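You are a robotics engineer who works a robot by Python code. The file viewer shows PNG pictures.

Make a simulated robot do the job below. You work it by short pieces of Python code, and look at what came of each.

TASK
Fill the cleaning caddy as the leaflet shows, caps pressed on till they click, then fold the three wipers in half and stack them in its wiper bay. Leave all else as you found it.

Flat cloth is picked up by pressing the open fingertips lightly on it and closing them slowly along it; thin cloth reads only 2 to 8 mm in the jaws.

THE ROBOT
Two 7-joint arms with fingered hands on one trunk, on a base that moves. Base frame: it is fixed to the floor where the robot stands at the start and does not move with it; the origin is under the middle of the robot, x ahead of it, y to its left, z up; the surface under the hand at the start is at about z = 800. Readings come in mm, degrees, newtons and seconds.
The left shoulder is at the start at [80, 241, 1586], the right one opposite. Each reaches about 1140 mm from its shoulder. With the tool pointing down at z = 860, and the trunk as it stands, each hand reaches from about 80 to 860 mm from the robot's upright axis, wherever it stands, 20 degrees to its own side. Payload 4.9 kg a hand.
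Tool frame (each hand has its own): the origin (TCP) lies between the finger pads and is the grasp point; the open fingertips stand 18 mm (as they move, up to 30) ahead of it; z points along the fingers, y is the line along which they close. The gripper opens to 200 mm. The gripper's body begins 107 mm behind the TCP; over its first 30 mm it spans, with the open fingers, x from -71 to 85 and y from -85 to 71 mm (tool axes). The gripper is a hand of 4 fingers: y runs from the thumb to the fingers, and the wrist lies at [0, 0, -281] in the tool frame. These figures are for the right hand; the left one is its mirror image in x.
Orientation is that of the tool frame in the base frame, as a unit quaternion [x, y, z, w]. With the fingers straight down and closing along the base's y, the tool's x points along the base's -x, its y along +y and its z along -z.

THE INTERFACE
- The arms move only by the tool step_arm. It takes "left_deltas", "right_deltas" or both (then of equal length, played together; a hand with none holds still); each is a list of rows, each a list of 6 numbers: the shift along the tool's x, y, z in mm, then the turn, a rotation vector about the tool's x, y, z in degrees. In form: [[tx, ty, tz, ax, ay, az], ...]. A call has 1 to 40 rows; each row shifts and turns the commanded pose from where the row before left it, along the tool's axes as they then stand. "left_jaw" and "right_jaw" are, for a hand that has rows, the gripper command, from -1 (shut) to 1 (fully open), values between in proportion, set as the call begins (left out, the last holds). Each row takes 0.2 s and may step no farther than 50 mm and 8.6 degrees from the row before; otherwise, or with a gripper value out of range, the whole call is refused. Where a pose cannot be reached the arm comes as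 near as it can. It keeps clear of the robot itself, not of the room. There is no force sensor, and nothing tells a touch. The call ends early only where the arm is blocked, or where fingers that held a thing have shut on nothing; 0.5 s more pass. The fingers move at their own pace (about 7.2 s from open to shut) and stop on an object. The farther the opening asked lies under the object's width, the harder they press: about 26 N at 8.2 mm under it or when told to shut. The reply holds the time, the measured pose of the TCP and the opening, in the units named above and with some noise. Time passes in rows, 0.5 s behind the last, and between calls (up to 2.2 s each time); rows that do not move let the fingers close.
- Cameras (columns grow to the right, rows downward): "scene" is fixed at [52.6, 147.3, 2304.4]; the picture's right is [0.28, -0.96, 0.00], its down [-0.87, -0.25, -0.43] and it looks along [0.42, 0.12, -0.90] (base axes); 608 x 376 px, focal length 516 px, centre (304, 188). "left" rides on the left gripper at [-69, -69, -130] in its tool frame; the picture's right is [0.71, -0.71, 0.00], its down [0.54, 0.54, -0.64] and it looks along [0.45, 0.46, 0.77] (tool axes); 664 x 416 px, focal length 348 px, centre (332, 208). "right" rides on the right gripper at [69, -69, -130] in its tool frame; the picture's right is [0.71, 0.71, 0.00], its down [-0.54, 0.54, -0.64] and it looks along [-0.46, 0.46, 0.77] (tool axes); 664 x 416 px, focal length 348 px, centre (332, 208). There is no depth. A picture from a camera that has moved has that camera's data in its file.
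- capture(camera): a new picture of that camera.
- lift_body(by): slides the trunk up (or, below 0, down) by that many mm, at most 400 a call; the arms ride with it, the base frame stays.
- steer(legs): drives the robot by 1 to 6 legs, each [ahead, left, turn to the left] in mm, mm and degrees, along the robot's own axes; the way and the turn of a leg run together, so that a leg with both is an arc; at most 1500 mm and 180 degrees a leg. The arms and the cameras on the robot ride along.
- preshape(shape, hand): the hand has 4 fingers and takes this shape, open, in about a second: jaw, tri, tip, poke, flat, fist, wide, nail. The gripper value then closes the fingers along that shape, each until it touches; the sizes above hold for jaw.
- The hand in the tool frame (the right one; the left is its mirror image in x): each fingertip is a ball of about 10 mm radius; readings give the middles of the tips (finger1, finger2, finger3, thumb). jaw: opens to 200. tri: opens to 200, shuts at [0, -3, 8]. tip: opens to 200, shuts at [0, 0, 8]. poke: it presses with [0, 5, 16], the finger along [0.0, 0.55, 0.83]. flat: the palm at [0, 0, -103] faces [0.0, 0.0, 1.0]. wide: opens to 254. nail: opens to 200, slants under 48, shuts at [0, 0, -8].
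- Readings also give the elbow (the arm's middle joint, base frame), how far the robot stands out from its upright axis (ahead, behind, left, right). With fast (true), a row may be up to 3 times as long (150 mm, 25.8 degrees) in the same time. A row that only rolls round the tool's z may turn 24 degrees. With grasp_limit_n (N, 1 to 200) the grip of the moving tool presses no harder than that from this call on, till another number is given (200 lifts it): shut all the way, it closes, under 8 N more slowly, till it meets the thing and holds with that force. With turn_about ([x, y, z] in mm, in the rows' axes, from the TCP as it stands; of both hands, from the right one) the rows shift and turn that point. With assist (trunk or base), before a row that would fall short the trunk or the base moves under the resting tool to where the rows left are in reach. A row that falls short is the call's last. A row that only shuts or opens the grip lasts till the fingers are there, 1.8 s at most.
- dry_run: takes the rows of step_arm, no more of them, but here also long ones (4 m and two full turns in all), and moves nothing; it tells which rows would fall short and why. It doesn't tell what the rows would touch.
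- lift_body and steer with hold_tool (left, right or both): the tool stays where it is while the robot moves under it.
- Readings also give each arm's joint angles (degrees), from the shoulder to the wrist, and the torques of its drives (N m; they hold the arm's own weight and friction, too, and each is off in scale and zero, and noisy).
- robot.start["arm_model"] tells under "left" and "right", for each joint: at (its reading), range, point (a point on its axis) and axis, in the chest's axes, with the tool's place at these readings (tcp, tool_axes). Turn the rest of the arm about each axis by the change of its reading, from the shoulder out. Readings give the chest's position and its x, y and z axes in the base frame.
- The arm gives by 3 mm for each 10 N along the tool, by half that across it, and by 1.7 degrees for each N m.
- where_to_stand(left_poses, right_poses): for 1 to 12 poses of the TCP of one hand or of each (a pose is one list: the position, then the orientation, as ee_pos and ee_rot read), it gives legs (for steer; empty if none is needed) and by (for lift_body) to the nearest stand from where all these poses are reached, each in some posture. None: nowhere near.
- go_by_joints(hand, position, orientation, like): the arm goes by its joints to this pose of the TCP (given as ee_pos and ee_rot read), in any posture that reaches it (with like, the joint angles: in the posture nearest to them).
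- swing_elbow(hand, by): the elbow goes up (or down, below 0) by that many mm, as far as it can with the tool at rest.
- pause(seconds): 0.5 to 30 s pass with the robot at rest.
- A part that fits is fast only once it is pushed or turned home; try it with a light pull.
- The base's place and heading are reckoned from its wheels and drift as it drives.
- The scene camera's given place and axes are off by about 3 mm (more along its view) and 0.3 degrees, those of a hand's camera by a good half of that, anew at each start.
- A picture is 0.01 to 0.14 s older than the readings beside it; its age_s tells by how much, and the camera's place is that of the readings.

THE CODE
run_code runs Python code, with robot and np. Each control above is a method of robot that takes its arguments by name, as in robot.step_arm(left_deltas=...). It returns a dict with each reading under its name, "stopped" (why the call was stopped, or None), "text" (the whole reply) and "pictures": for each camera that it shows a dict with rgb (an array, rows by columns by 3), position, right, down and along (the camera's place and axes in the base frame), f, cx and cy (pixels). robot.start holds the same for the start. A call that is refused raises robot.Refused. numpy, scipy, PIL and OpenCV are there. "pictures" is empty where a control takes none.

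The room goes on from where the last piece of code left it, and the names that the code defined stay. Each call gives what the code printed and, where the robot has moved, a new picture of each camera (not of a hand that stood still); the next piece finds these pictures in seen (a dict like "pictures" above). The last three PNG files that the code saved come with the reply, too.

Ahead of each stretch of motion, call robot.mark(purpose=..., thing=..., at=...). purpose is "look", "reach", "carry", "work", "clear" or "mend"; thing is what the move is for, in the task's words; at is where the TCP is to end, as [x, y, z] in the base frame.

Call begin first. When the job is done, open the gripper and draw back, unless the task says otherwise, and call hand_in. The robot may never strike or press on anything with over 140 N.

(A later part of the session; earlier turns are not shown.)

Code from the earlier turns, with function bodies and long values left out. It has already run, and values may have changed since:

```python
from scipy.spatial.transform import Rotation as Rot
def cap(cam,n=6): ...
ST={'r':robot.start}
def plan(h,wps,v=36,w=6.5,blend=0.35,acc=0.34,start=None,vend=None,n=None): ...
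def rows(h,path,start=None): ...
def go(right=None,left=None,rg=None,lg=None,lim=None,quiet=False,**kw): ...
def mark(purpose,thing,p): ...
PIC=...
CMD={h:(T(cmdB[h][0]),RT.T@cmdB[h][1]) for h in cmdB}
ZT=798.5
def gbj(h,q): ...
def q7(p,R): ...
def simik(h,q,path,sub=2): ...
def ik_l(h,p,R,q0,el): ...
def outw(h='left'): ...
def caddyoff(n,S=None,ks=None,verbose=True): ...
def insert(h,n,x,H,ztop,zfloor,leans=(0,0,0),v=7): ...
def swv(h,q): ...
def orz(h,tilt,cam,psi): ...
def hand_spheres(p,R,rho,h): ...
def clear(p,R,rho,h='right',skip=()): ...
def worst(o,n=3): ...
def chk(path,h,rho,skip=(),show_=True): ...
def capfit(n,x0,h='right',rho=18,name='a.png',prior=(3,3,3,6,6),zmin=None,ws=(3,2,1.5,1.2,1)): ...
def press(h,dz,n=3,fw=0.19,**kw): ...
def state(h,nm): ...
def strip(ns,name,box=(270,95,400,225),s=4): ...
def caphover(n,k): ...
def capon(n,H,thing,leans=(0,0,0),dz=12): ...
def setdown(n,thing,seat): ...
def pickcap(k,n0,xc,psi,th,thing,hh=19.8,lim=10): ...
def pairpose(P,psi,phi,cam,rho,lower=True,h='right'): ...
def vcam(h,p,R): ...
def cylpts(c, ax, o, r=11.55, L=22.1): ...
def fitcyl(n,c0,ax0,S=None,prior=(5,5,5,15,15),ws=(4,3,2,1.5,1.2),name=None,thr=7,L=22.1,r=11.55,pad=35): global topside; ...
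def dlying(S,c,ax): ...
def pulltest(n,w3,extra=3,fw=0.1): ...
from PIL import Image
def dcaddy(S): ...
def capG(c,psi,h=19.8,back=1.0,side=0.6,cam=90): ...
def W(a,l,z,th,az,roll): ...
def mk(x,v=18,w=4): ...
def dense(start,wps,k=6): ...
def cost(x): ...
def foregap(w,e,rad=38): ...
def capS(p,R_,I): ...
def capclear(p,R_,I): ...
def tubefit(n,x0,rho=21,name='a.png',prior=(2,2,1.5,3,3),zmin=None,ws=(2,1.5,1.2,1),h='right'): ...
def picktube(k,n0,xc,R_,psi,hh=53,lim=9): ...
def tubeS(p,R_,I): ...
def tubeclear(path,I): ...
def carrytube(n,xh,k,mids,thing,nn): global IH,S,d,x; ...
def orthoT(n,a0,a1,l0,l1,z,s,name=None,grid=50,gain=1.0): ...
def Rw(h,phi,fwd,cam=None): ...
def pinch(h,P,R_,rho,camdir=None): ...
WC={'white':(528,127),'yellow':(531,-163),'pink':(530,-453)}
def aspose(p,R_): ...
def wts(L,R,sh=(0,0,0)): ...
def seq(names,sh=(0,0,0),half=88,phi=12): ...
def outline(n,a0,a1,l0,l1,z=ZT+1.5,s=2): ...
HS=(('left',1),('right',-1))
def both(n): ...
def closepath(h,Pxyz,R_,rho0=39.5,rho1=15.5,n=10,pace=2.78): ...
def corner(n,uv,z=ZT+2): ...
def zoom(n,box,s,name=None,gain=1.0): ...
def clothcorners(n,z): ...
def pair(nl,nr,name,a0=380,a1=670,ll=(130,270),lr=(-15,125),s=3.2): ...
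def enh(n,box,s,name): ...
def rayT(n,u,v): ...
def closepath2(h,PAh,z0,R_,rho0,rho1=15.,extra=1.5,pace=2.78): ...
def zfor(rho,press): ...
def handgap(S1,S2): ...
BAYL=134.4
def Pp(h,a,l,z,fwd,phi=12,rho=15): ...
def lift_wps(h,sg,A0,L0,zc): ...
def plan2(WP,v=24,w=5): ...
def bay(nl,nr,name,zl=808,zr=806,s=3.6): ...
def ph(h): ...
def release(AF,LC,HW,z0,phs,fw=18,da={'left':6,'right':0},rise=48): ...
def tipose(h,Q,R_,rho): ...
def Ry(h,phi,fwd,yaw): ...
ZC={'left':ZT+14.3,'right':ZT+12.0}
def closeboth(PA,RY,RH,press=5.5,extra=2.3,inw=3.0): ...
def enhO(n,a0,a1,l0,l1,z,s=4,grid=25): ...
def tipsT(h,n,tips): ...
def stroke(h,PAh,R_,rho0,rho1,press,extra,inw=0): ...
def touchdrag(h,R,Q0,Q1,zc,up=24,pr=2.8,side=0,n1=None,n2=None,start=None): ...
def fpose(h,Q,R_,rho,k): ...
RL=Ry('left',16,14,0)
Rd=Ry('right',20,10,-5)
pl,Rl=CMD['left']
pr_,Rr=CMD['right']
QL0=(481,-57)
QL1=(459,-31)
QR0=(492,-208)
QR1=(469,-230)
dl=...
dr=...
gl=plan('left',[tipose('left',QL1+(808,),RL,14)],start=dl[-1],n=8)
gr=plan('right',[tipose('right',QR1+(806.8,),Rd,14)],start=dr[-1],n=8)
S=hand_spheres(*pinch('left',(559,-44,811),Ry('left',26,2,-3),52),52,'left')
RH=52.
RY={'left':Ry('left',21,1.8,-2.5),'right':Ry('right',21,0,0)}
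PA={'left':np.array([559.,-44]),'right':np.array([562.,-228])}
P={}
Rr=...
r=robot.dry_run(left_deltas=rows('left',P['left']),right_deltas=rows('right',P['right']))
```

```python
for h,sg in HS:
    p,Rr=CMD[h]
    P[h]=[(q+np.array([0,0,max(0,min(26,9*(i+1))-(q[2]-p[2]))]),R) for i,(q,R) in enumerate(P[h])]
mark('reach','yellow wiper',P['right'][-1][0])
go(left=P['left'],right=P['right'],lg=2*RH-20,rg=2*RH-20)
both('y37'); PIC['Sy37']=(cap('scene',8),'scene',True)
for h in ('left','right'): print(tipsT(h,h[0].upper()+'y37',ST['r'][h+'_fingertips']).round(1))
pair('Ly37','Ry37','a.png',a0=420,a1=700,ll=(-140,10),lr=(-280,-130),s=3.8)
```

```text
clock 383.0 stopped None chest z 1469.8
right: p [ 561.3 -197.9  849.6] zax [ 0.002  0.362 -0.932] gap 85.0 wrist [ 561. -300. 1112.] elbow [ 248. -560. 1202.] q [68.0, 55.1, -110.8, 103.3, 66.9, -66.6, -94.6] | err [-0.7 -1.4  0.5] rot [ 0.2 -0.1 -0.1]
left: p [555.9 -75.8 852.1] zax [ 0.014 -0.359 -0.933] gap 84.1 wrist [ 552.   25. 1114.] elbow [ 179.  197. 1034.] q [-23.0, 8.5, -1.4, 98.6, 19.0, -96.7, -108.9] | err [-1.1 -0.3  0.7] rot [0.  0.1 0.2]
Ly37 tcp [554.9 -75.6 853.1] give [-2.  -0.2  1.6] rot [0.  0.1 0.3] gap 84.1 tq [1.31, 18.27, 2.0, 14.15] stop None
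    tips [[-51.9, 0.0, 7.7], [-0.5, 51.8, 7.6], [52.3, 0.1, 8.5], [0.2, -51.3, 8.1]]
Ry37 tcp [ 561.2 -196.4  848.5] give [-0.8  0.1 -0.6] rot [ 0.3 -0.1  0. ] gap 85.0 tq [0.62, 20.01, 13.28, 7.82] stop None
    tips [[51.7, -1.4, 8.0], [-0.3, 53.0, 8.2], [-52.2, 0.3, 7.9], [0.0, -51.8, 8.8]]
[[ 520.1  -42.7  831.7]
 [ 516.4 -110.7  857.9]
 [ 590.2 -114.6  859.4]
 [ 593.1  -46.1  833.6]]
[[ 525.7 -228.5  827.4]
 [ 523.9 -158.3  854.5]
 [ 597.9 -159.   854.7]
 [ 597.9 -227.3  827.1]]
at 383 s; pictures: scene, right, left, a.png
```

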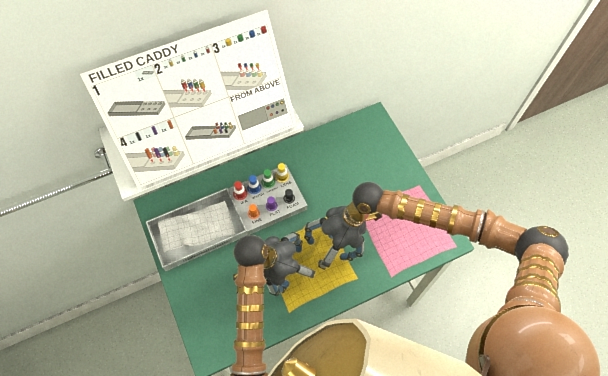

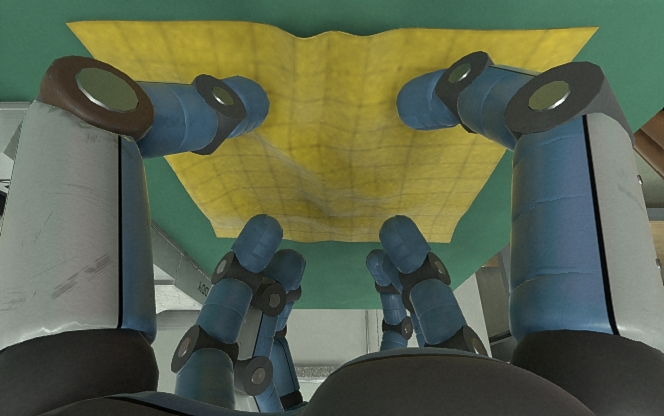

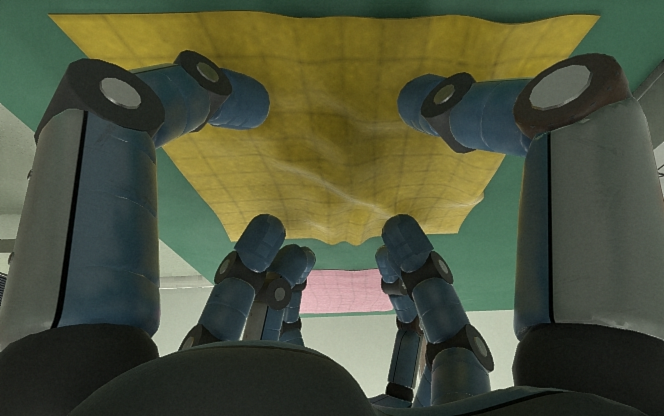

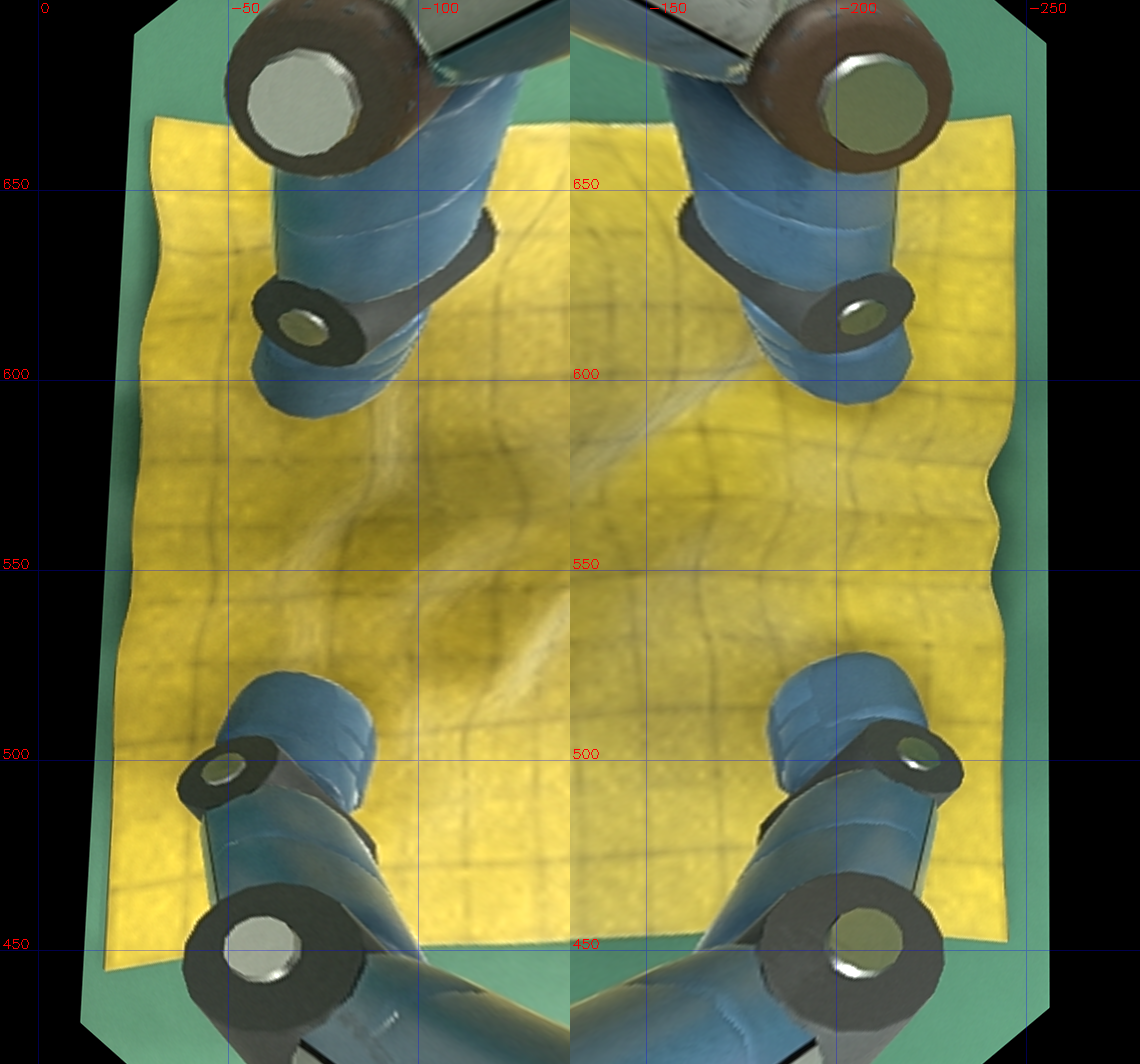

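```python
RY={'left':Ry('left',21,1.8,-2.5),'right':Ry('right',21,0.8,0)}
PA={'left':np.array([561.,-44]),'right':np.array([562.,-227])}
P={h:[pinch(h,(PA[h][0],PA[h][1],ZC[h]+dz),RY[h],RH) for dz in (13,6,0,-4,-6.5)] for h,sg in HS}
mark('reach','yellow wiper',P['right'][-1][0])
go(left=P['left'],right=P['right'],quiet=True)
both('y38')
for h in ('left','right'): print(tipsT(h,h[0].upper()+'y38',ST['r'][h+'_fingertips']).round(1))
```

```text
Ly38 tcp [557.  -74.5 832.4] give [-1.9  0.9  5.5] rot [0.5 0.2 0.2] gap 84.2 tq [-0.08, 15.43, 1.59, 8.83] stop None
    tips [[-49.9, 1.8, 7.4], [-0.5, 51.8, 7.6], [52.3, 0.1, 8.5], [0.2, -51.3, 8.1]]
Ry38 tcp [ 562.1 -196.8  829.9] give [ 0.4 -1.2  5.3] rot [-0.6  0.1  0.2] gap 84.6 tq [-0.3, 17.12, 7.12, 3.16] stop None
    tips [[51.9, 2.1, 7.6], [-0.3, 53.0, 8.2], [-52.2, 0.3, 7.9], [-0.1, -49.2, 6.7]]
[[ 522.2  -43.8  812.5]
 [ 518.5 -109.6  836.9]
 [ 592.3 -113.7  838.4]
 [ 595.2  -45.   813.2]]
[[ 524.2 -227.3  810.1]
 [ 524.6 -158.7  834.9]
 [ 598.6 -159.1  835.9]
 [ 597.3 -226.9  812. ]]
at 384 s; pictures: scene, right, left
```

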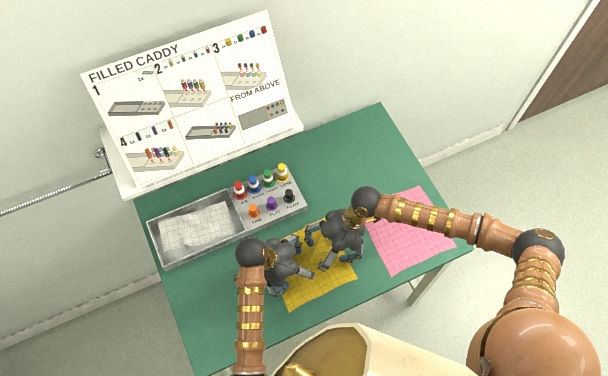

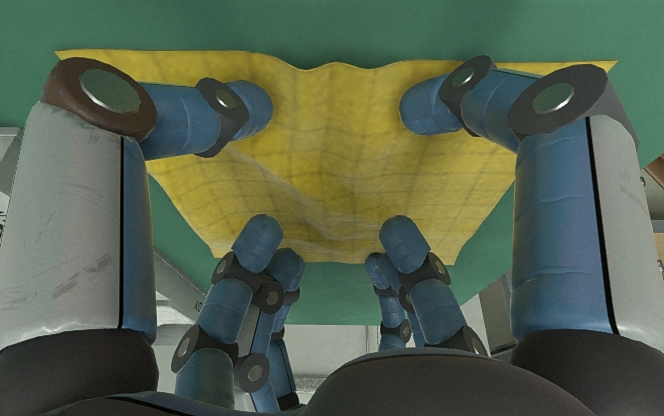

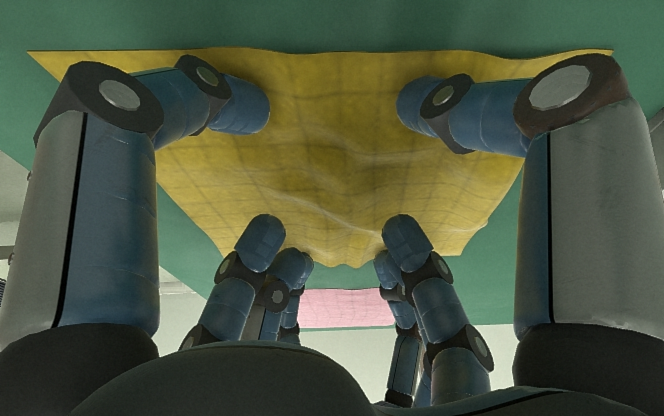

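```python
RY['left']=Ry('left',21,1.2,-2.5)
P={h:stroke(h,PA[h],RY[h],RH,15,6.5,2.5,inw=2) for h,sg in HS}
mark('work','yellow wiper',P['right'][-1][0])
go(left=P['left'],right=P['right'],lg=5,rg=5,lim=200)
both('y39'); PIC['Sy39']=(cap('scene',8),'scene',True)
for h in ('left','right'): print(tipsT(h,h[0].upper()+'y39',ST['r'][h+'_fingertips']).round(1))
pair('Ly39','Ry39','a.png',a0=420,a1=700,ll=(-140,10),lr=(-280,-130),s=3.8)
Image.fromarray(orthoT('Sy39',400,700,-320,20,ZT+2,3,gain=1.0)).save('c.png')
```

```text
clock 387.7 stopped None chest z 1470.0
right: p [ 561.9 -215.3  819.8] zax [ 0.018  0.371 -0.929] gap 8.2 wrist [ 557. -319. 1081.] elbow [ 236. -558. 1193.] q [69.6, 53.8, -112.5, 99.5, 66.8, -63.5, -99.5] | err [0.1 2.7 7. ] rot [ 0.8 -0.3  0.1]
left: p [559.8 -55.4 820.5] zax [ 0.009 -0.362 -0.932] gap 6.9 wrist [ 557.   46. 1082.] elbow [ 175.  203. 1032.] q [-21.2, 7.6, -0.7, 95.1, 19.5, -93.6, -112.7] | err [-0.7 -2.4  5.4] rot [-0.2 -0.3  0.1]
Ly39 tcp [559.2 -54.8 821.6] give [-1.2 -1.8  6.5] rot [-0.2 -0.3  0.2] gap 6.9 tq [3.64, 13.17, 3.87, 8.2] stop None
    tips [[-13.3, 3.3, 6.5], [-0.6, 11.8, 7.1], [11.0, 0.5, 8.3], [-0.3, -9.2, 6.1]]
Ry39 tcp [ 562.1 -213.7  818.9] give [0.2 4.2 6.2] rot [ 0.8 -0.3  0.1] gap 8.2 tq [4.63, 22.68, 6.55, -2.27] stop None
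    tips [[12.7, 5.2, 6.7], [0.1, 11.4, 6.1], [-10.2, 0.7, 6.3], [-0.2, -9.4, 6.5]]
[[547.9 -50.1 812.6]
 [550.2 -64.4 817.6]
 [566.3 -65.7 817. ]
 [565.9 -51.  813.6]]
[[ 549.6 -216.2  810.5]
 [ 554.  -204.1  816.1]
 [ 568.8 -204.2  816.1]
 [ 569.  -217.4  810.6]]
at 388 s; pictures: scene, right, left, a.png, c.png
```

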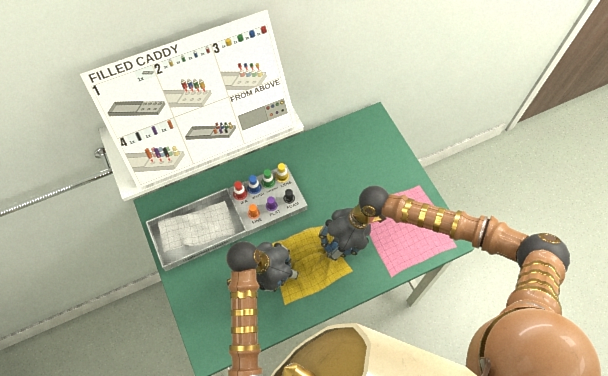

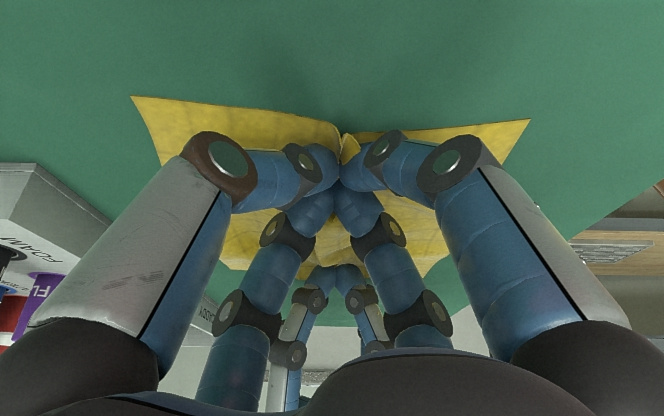

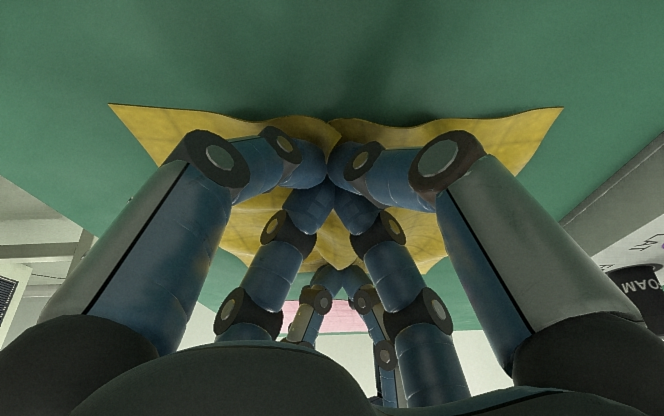

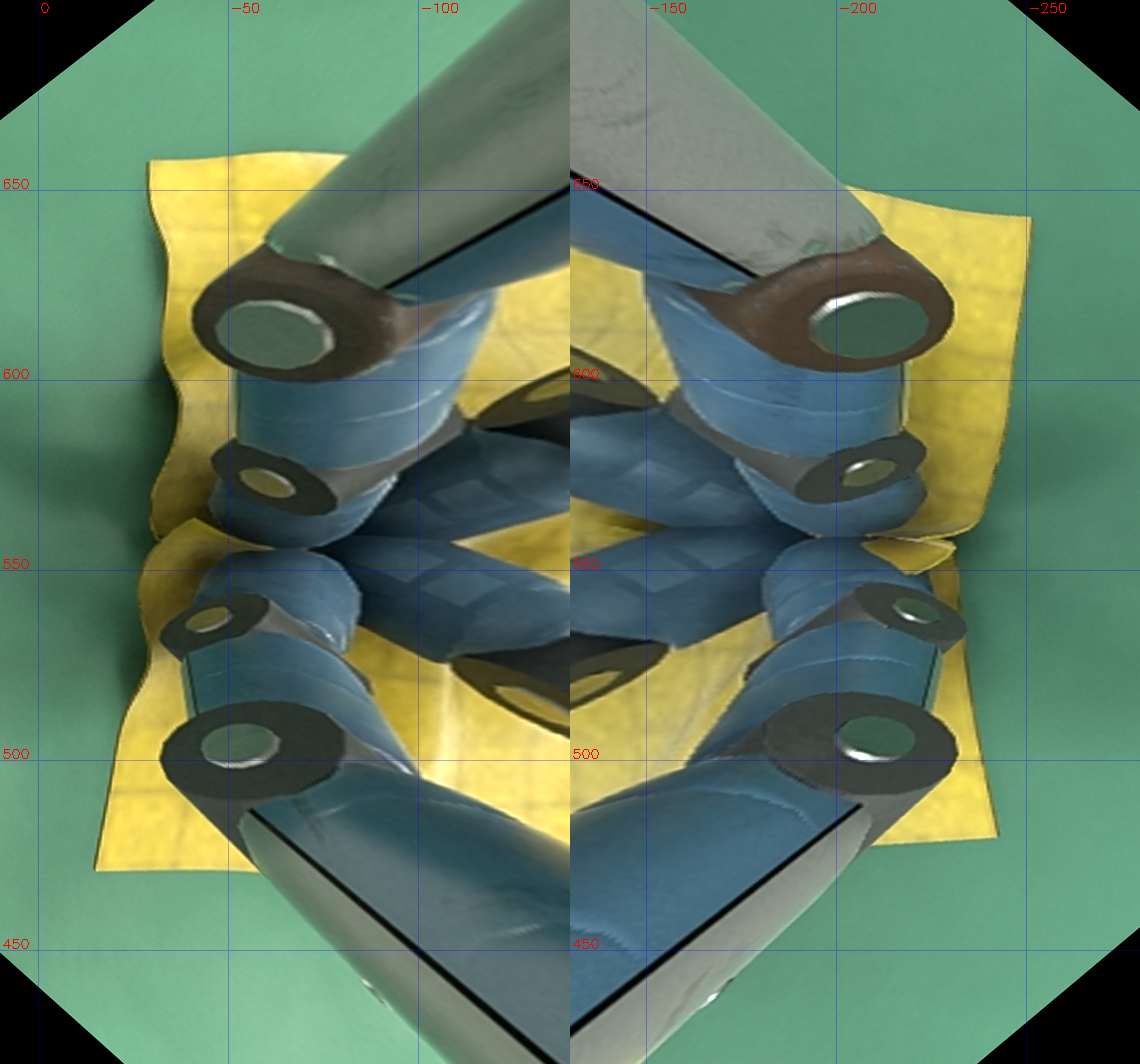

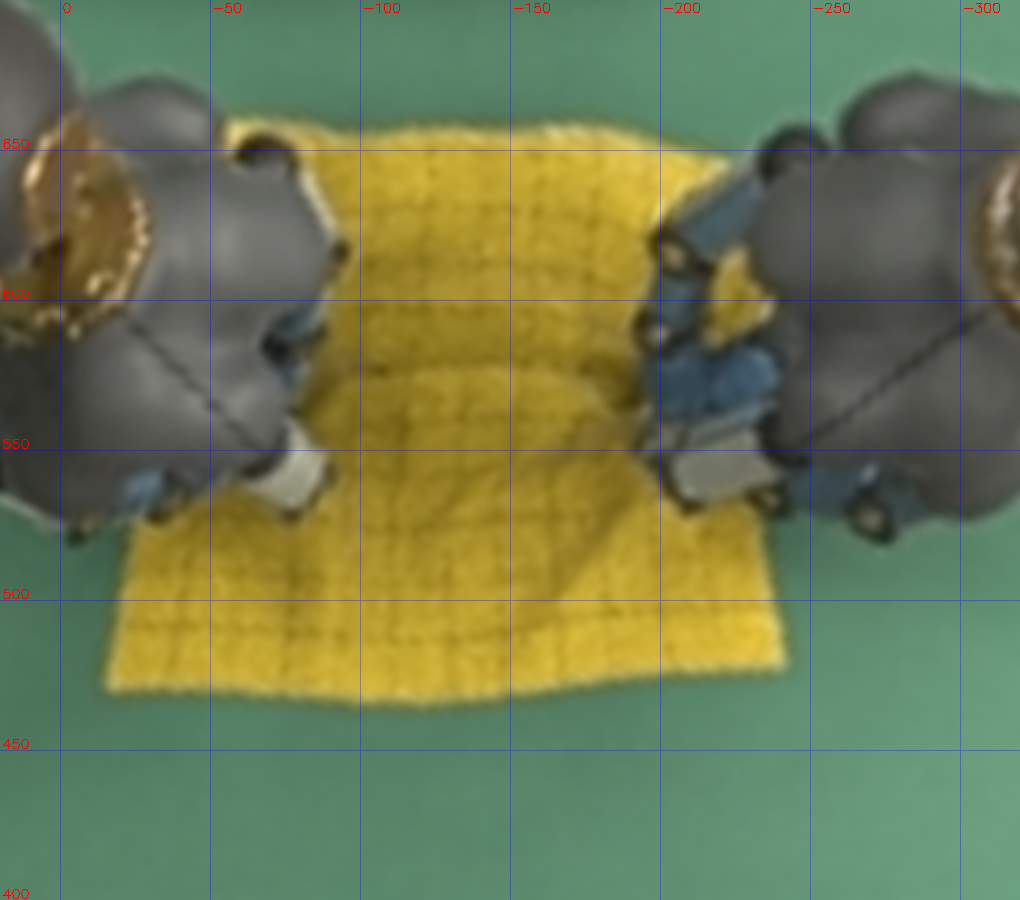

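```python
zoom('Ly39',(240,90,430,290),6,'a.png',1.9); zoom('Ry39',(240,90,430,290),6,'b.png',1.4)
```

```text
at 388 s; pictures: a.png, b.png
```

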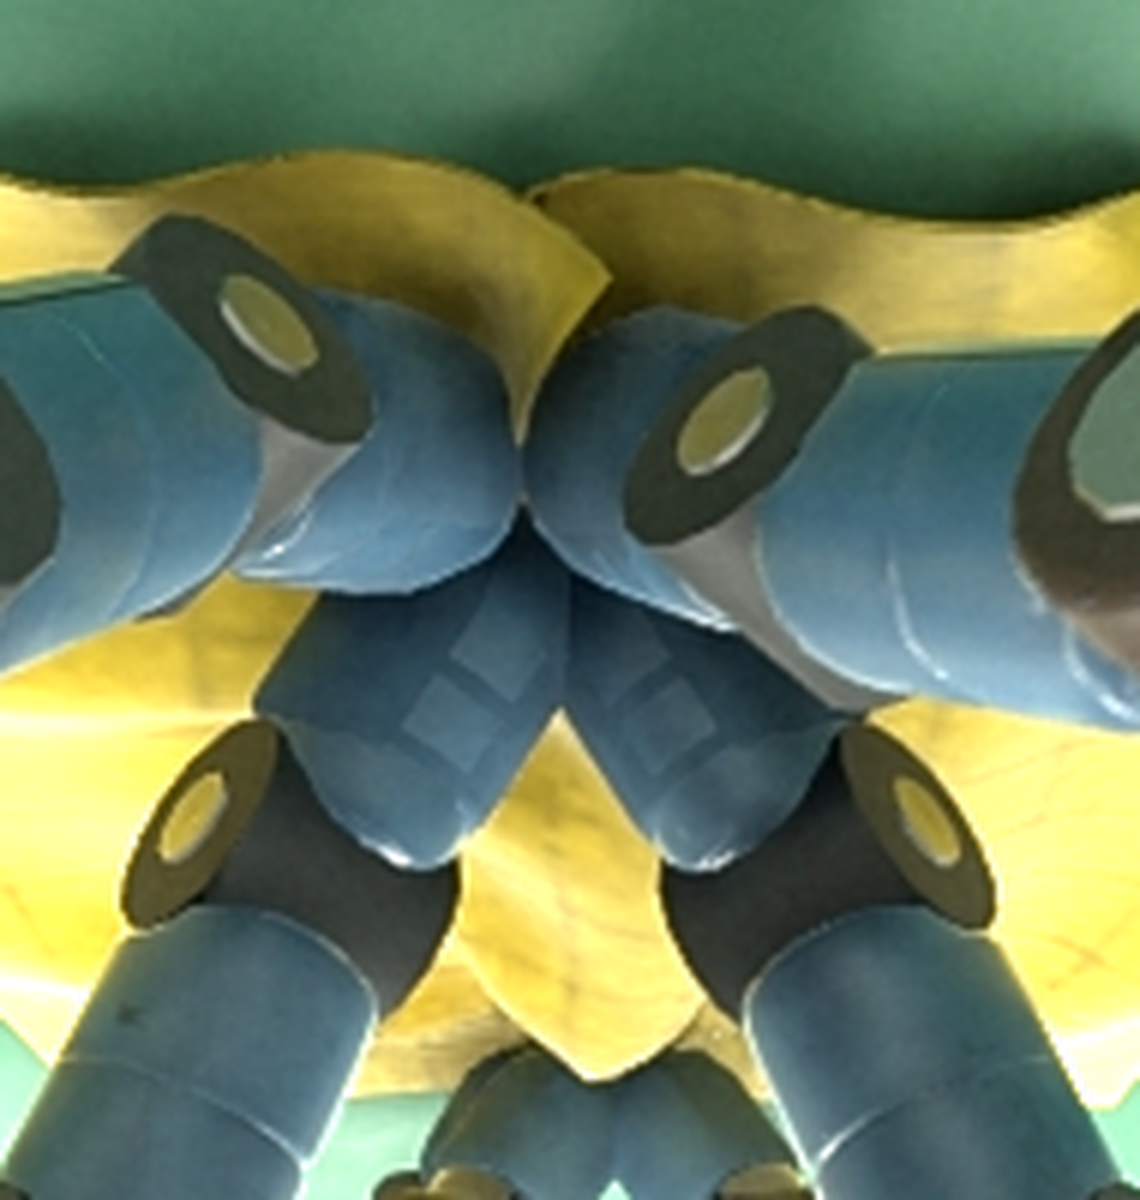

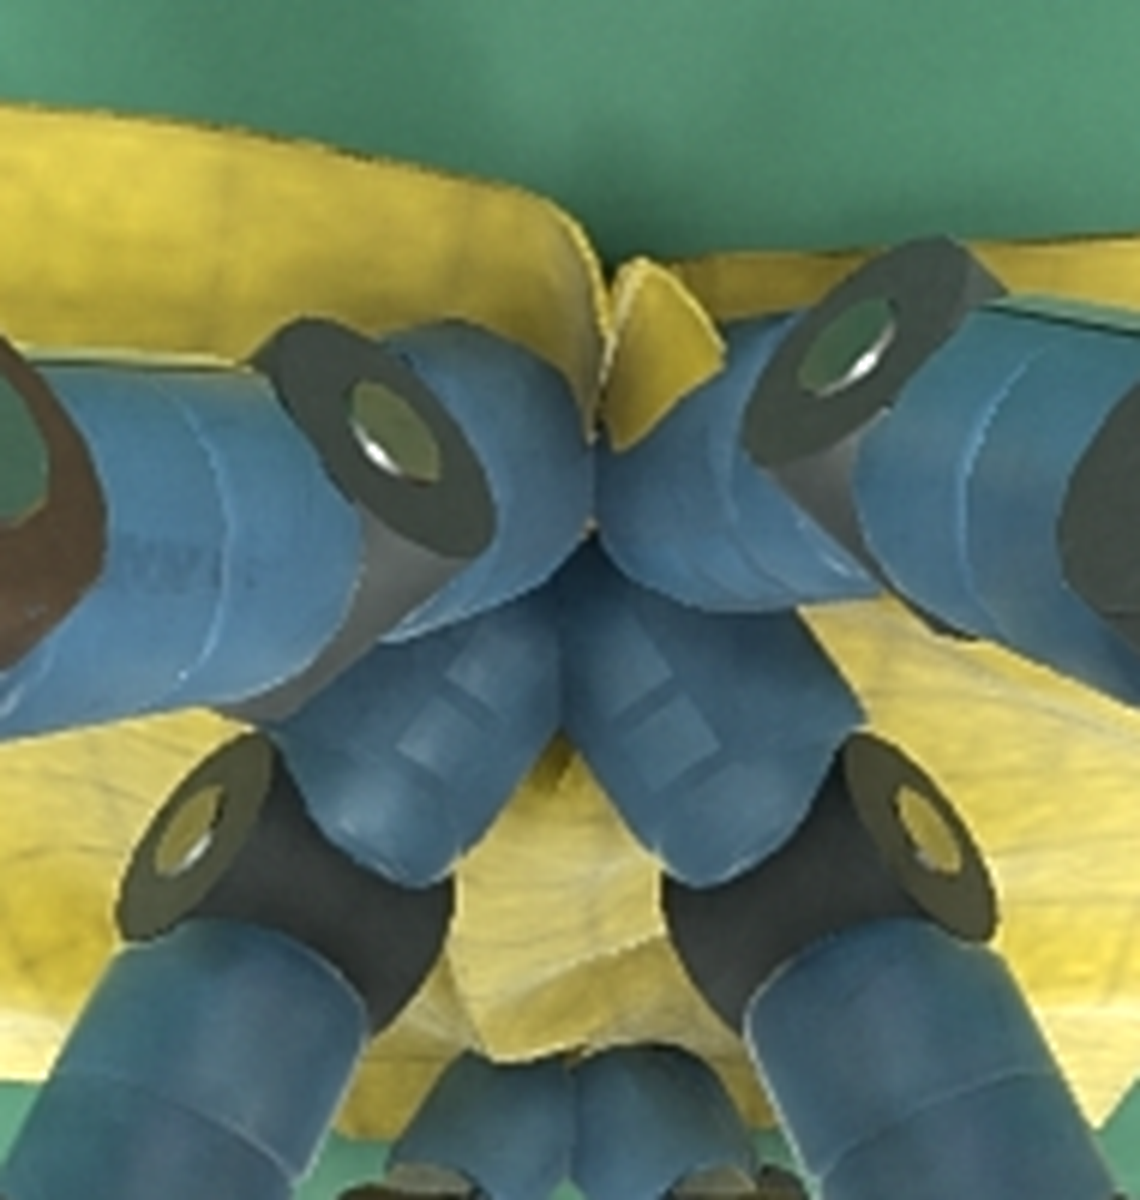

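```python
P={}
for h,sg in HS:
    l0={'left':-47.5,'right':-223}[h]; a0={'left':560,'right':561}[h]; yw={'left':-2.5,'right':0}[h]
    P[h]=plan(h,[pinch(h,(a0,l0,ZC[h]+3),Ry(h,21,1.5,yw),14)+(4,),pinch(h,(a0+1,l0,ZC[h]+36),Ry(h,20,6,yw*0.6),14)+(6,)],n=11)
mark('carry','yellow wiper',P['right'][-1][0])
go(left=P['left'],right=P['right'],quiet=True)
both('y40'); PIC['Sy40']=(cap('scene',8),'scene',True)
for h in ('left','right'): print(tipsT(h,h[0].upper()+'y40',ST['r'][h+'_fingertips']).round(1))
zoom('Ly40',(100,0,564,300),3,'a.png',1.8); zoom('Ry40',(100,0,564,300),3,'b.png',1.3)
Image.fromarray(orthoT('Sy40',400,700,-320,20,ZT+2,3,gain=1.0)).save('c.png')
```

```text
Ly40 tcp [557.8 -54.  861. ] give [-1.9  0.   1.4] rot [-0.1  0.   0.1] gap 6.0 tq [0.93, 18.29, 2.52, 13.85] stop None
    tips [[-13.9, 1.9, 8.0], [-0.6, 11.8, 7.1], [11.5, -0.2, 8.0], [0.0, -11.5, 8.4]]
Ry40 tcp [ 560.7 -215.7  856.8] give [-0.1  0.8 -0.5] rot [0.5 0.2 0.1] gap 6.2 tq [0.44, 19.7, 13.05, 7.17] stop None
    tips [[14.3, 2.4, 8.0], [0.3, 12.6, 7.0], [-11.6, 0.5, 7.5], [-0.1, -12.2, 8.3]]
[[547.9 -48.5 849.5]
 [549.3 -63.7 856.2]
 [566.3 -64.5 857.1]
 [567.1 -49.5 851.2]]
[[ 550.  -220.7  845.2]
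 [ 552.  -205.1  852.4]
 [ 568.9 -205.   853.6]
 [ 570.5 -220.8  847. ]]
at 391 s; pictures: scene, right, left, a.png, b.png, c.png
```

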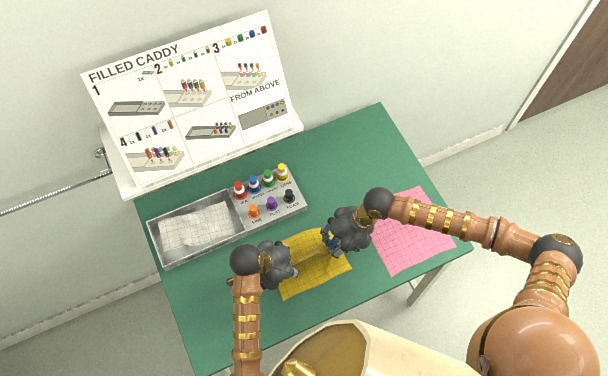

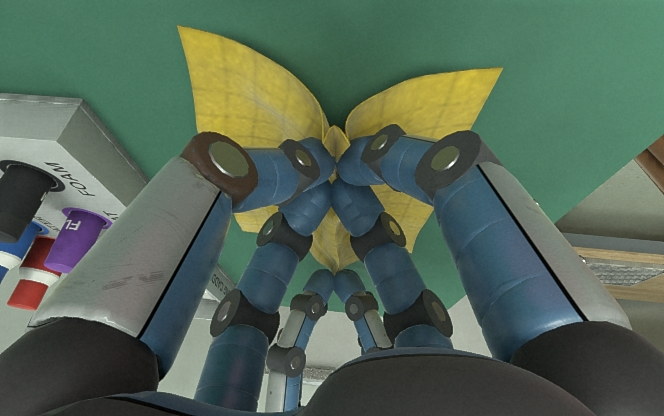

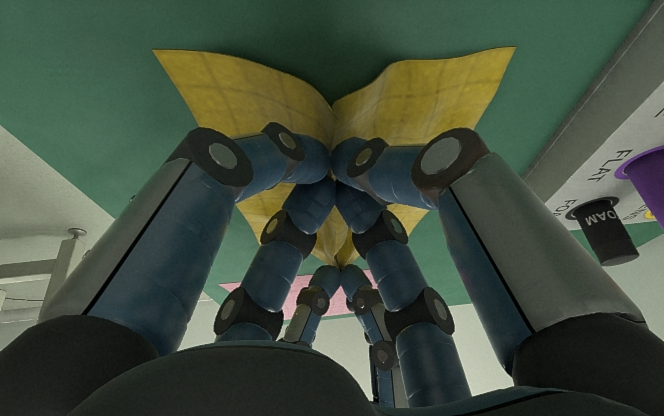

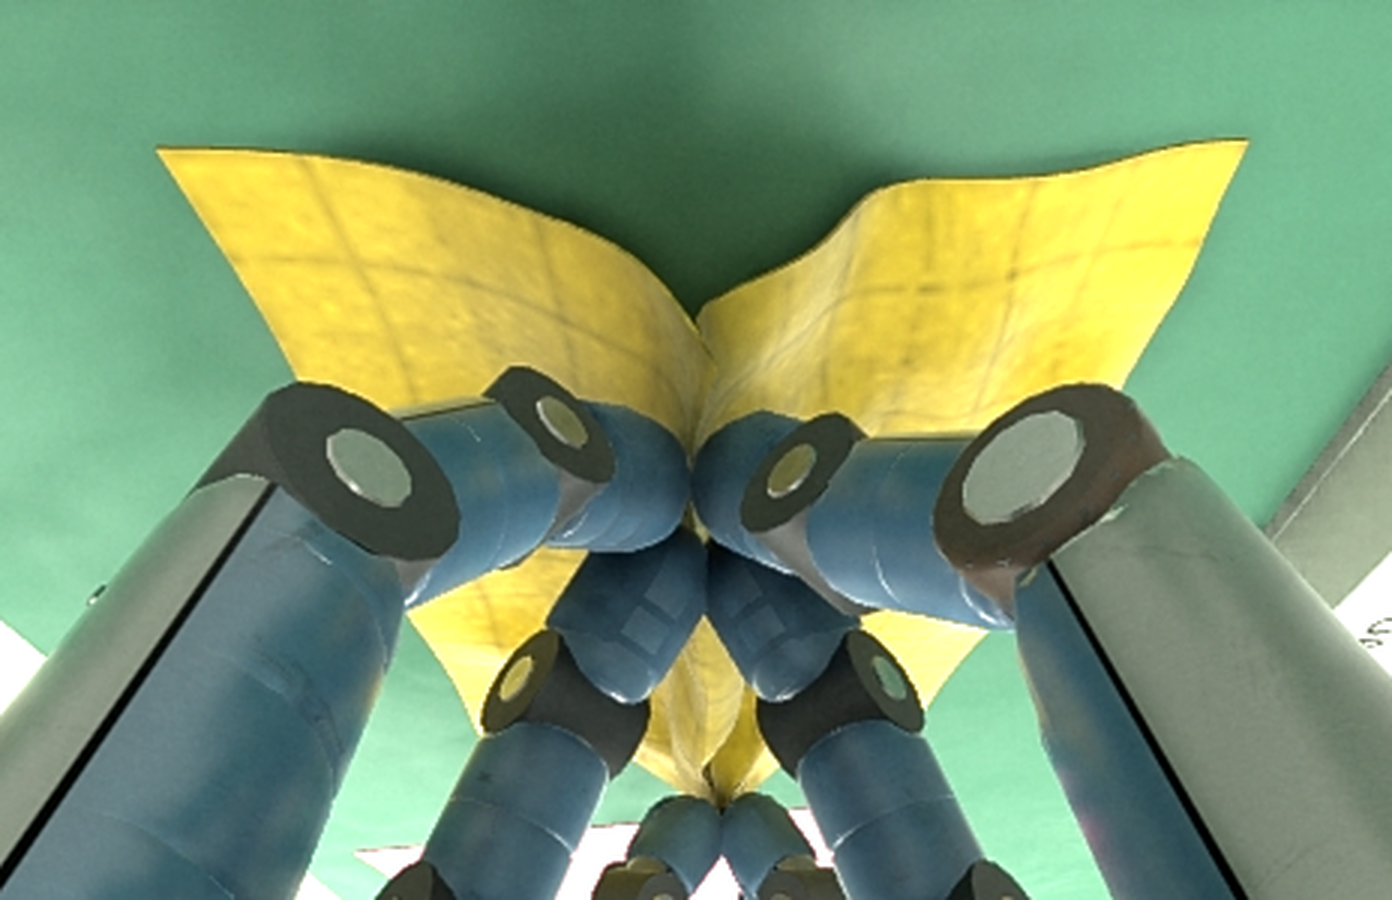

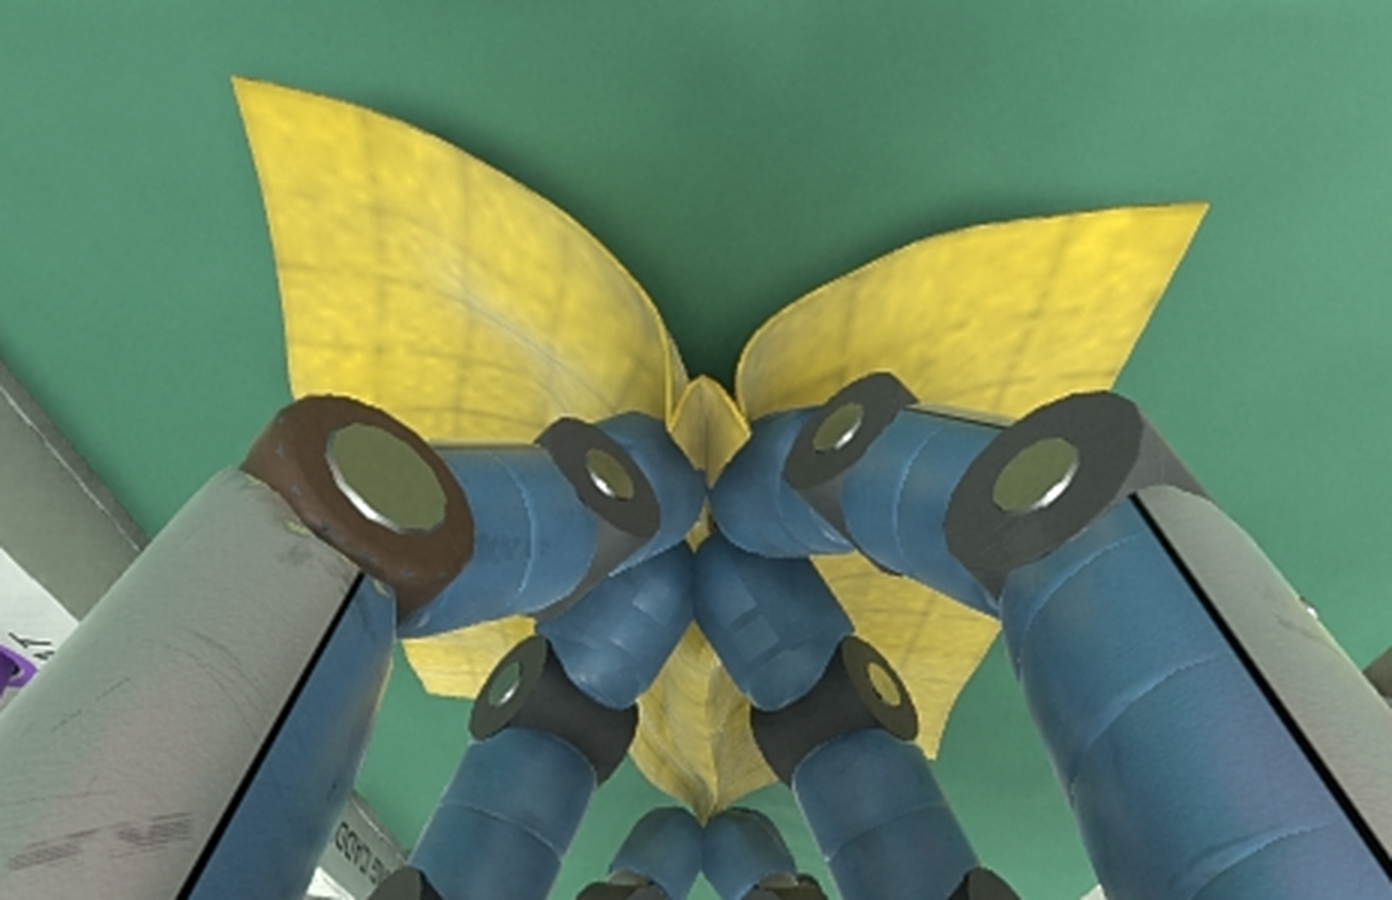

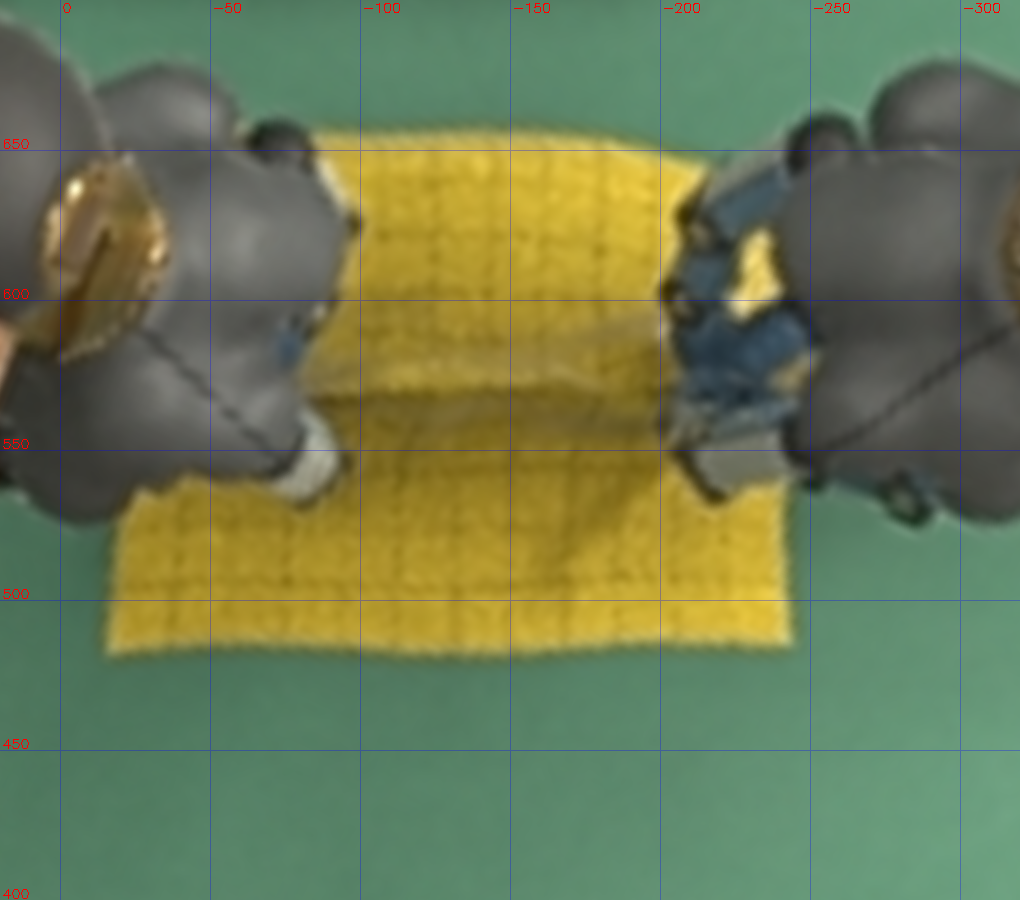

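```python
def cd(n,uv,h,z):
    c=corner(n,uv,z); t=tipsT(h,n,ST['r'][h+'_fingertips']); m=(t[0]+t[3])/2
    return c, round(float(np.linalg.norm(c-m)),1), (c-m).round(1)
print('NL',cd('Ly40',(152,49),'left',803)); print('FL',cd('Ly40',(516,47),'left',803))
print('FR',cd('Ry40',(177.5,25),'right',800.5)); print('NR',cd('Ry40',(503,68),'right',800.5))
print(WC if 'WC' in globals() else '')
```

```text
NL (array([483.1, -15.3, 803. ]), 94.4, array([-74.4,  33.7, -47.4]))
FL (array([656. , -31.3, 803. ]), 110.7, array([ 98.5,  17.7, -47.4]))
FR (array([ 637.8, -254.6,  800.5]), 96.1, array([ 77.5, -33.8, -45.6]))
NR (array([ 486.9, -243.8,  800.5]), 89.4, array([-73.4, -23. , -45.6]))
{'white': (528, 127), 'yellow': (531, -163), 'pink': (530, -453)}
at 391 s; pictures: none, as the robot has not moved
```

```python
for h,sg in HS:
    for phi in (4,8,12,16):
        for HW in (82,86,90):
            o=[]
            for a,z,fw,rho in (({'left':832,'right':818}[h],830,19,14),({'left':838,'right':822}[h],833,19,24),(767,853,16,14)):
                m=clear(*Pp(h,a,BAYL+sg*HW,z,fw,phi,rho),rho,h,()); m.pop('table',None); k=min(m,key=m.get); o.append((k,round(m[k])))
            print(h,phi,HW,o)
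```

```text
left 4 82 [('caddy', 13), ('caddy', 6), ('caddy', 18)]
left 4 86 [('caddy', 10), ('caddy', 6), ('caddy', 18)]
left 4 90 [('caddy', 6), ('caddy', 6), ('caddy', 18)]
left 8 82 [('caddy', 10), ('caddy', 6), ('caddy', 17)]
left 8 86 [('caddy', 7), ('caddy', 6), ('caddy', 17)]
left 8 90 [('caddy', 4), ('caddy', 6), ('caddy', 17)]
left 12 82 [('caddy', 7), ('caddy', 6), ('caddy', 16)]
left 12 86 [('caddy', 4), ('caddy', 6), ('caddy', 16)]
left 12 90 [('caddy', 1), ('caddy', 4), ('caddy', 16)]
left 16 82 [('caddy', 3), ('caddy', 5), ('caddy', 15)]
left 16 86 [('caddy', 1), ('caddy', 4), ('caddy', 15)]
left 16 90 [('caddy', -2), ('caddy', 1), ('caddy', 15)]
right 4 82 [('caddy', 13), ('caddy', 16), ('caddy', 18)]
right 4 86 [('caddy', 10), ('caddy', 12), ('caddy', 18)]
right 4 90 [('caddy', 6), ('caddy', 9), ('caddy', 18)]
right 8 82 [('caddy', 10), ('caddy', 13), ('caddy', 17)]
right 8 86 [('caddy', 7), ('caddy', 9), ('caddy', 17)]
right 8 90 [('caddy', 4), ('caddy', 6), ('caddy', 17)]
right 12 82 [('caddy', 7), ('caddy', 10), ('caddy', 16)]
right 12 86 [('caddy', 4), ('caddy', 7), ('caddy', 16)]
right 12 90 [('caddy', 1), ('caddy', 4), ('caddy', 16)]
right 16 82 [('caddy', 3), ('caddy', 6), ('caddy', 15)]
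right 16 86 [('caddy', 1), ('caddy', 4), ('caddy', 15)]
right 16 90 [('caddy', -2), ('caddy', 1), ('caddy', 15)]
at 391 s; pictures: none, as the robot has not moved
```

```python
def cw(a,lc,z,fw,phi,hw,da=0): return {h:Pp(h,a+(da if h=='left' else -da),lc+sg*hw,z,fw,phi,14) for h,sg in HS}
seqs=[(cw(566,-135,885,11,17,87),9),(cw(575,-118,918,15,14,87),14),(cw(600,-20,926,16,10,86.5),24),(cw(622,100,926,16,8,86),24),(cw(650,BAYL,920,15,8,85.5),16)]
WP={h:[s[h]+(v,) for s,v in seqs] for h,sg in HS}
P=plan2(WP)
print(len(P['left']))
for h,sg in HS: chk(P[h],h,14)
def pin(h,p,R,rho=14):
    return p-(pinch(h,(0,0,0),R,rho)[0])
d=[np.linalg.norm(pin('left',*a)-pin('right',*b)) for a,b in zip(P['left'],P['right'])]; print(np.round(d))
print([round(handgap(hand_spheres(*a,14,'left'),hand_spheres(*b,14,'right'))) for a,b in zip(P['left'],P['right'])][::3])
r=robot.dry_run(left_deltas=rows('left',P['left']),right_deltas=rows('right',P['right'])); print(r['text'][:200])
```

```text
22
22 rows; least clearances [('table', 41.5, 0), ('caddy', 92.4, 21), ('tO', 144.4, 0), ('shelf', 147.0, 21), ('tP', 152.6, 0), ('tK', 169.4, 0)]
22 rows; least clearances [('table', 39.3, 0), ('caddy', 92.4, 21), ('tO', 111.3, 21), ('tP', 131.6, 14), ('tK', 141.1, 11), ('shelf', 147.0, 21)]
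[175. 175. 175. 175. 174. 175. 175. 175. 176. 176. 176. 175. 175. 174. 174. 173. 173. 172. 172. 171. 171. 171.]
[88, 83, 77, 72, 65, 61, 58, 57]
every row is in reach
left fingertips at the last pose, as now bent (base frame): [[350.0, 576.0, 918.0], [362.0, 566.0, 922.0], [375.0, 575.0, 925.0], [364.0, 588.0, 923.0]]
right fingertips at the l
at 391 s; pictures: scene
```

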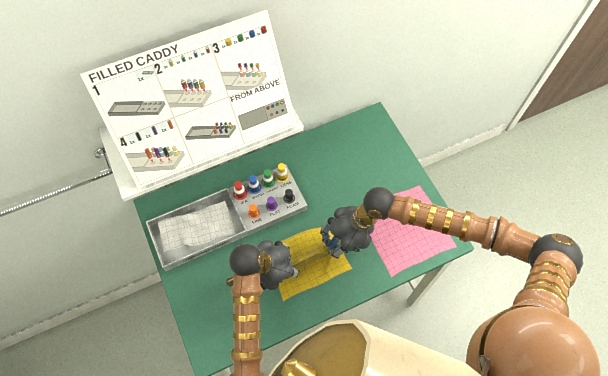

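```python
seqs=[(cw(566,-135,885,11,17,86.3),8),(cw(575,-118,918,15,14,85.8),13),(cw(600,-20,926,16,10,85),22),(cw(622,100,926,16,8,85),22),(cw(650,BAYL,920,15,8,85),15)]
WP={h:[s[h]+(v,) for s,v in seqs] for h,sg in HS}
P=plan2(WP)
mark('carry','yellow wiper',P['right'][-1][0])
go(left=P['left'],right=P['right'])
both('y41'); PIC['Sy41']=(cap('scene',8),'scene',True)
zoom('Ly41',(100,0,564,300),3,'a.png',1.8); zoom('Ry41',(100,0,564,300),3,'b.png',1.3)
```

```text
clock 396.1 stopped None chest z 1469.8
right: p [648.3  55.9 929.6] zax [ 0.258  0.14  -0.956] gap 5.9 wrist [ 576.   17. 1198.] elbow [ 411. -367. 1196.] q [27.0, 52.5, -92.5, 99.9, 40.6, -81.6, -63.4] | err [ 0.7 -2.2  0.6] rot [ 0.1 -0.1 -0.3]
left: p [646.6 211.1 929.5] zax [ 0.256 -0.137 -0.957] gap 6.0 wrist [ 575.  249. 1198.] elbow [ 190.  235. 1034.] q [-5.6, 8.8, 7.6, 110.7, 7.3, -104.3, -135.3] | err [-1.   0.3  0.5] rot [ 0.2 -0.  -0.2]
Ly41 tcp [645.6 211.3 930.7] give [-2.   0.6  1.7] rot [ 0.2 -0.  -0.1] gap 6.0 tq [0.63, 18.35, 1.41, 13.08] stop None
    tips [[-13.9, 1.9, 8.0], [-0.6, 11.8, 7.1], [11.5, -0.2, 8.0], [0.0, -11.5, 8.4]]
Ry41 tcp [648.1  57.5 928.7] give [ 0.5 -0.6 -0.3] rot [ 0.2 -0.1 -0.1] gap 5.9 tq [0.6, 23.14, 13.63, 7.49] stop None
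    tips [[14.3, 2.4, 8.0], [0.3, 12.6, 7.0], [-11.6, 0.2, 7.4], [-0.1, -12.2, 8.3]]
at 396 s; pictures: scene, right, left, a.png, b.png
```

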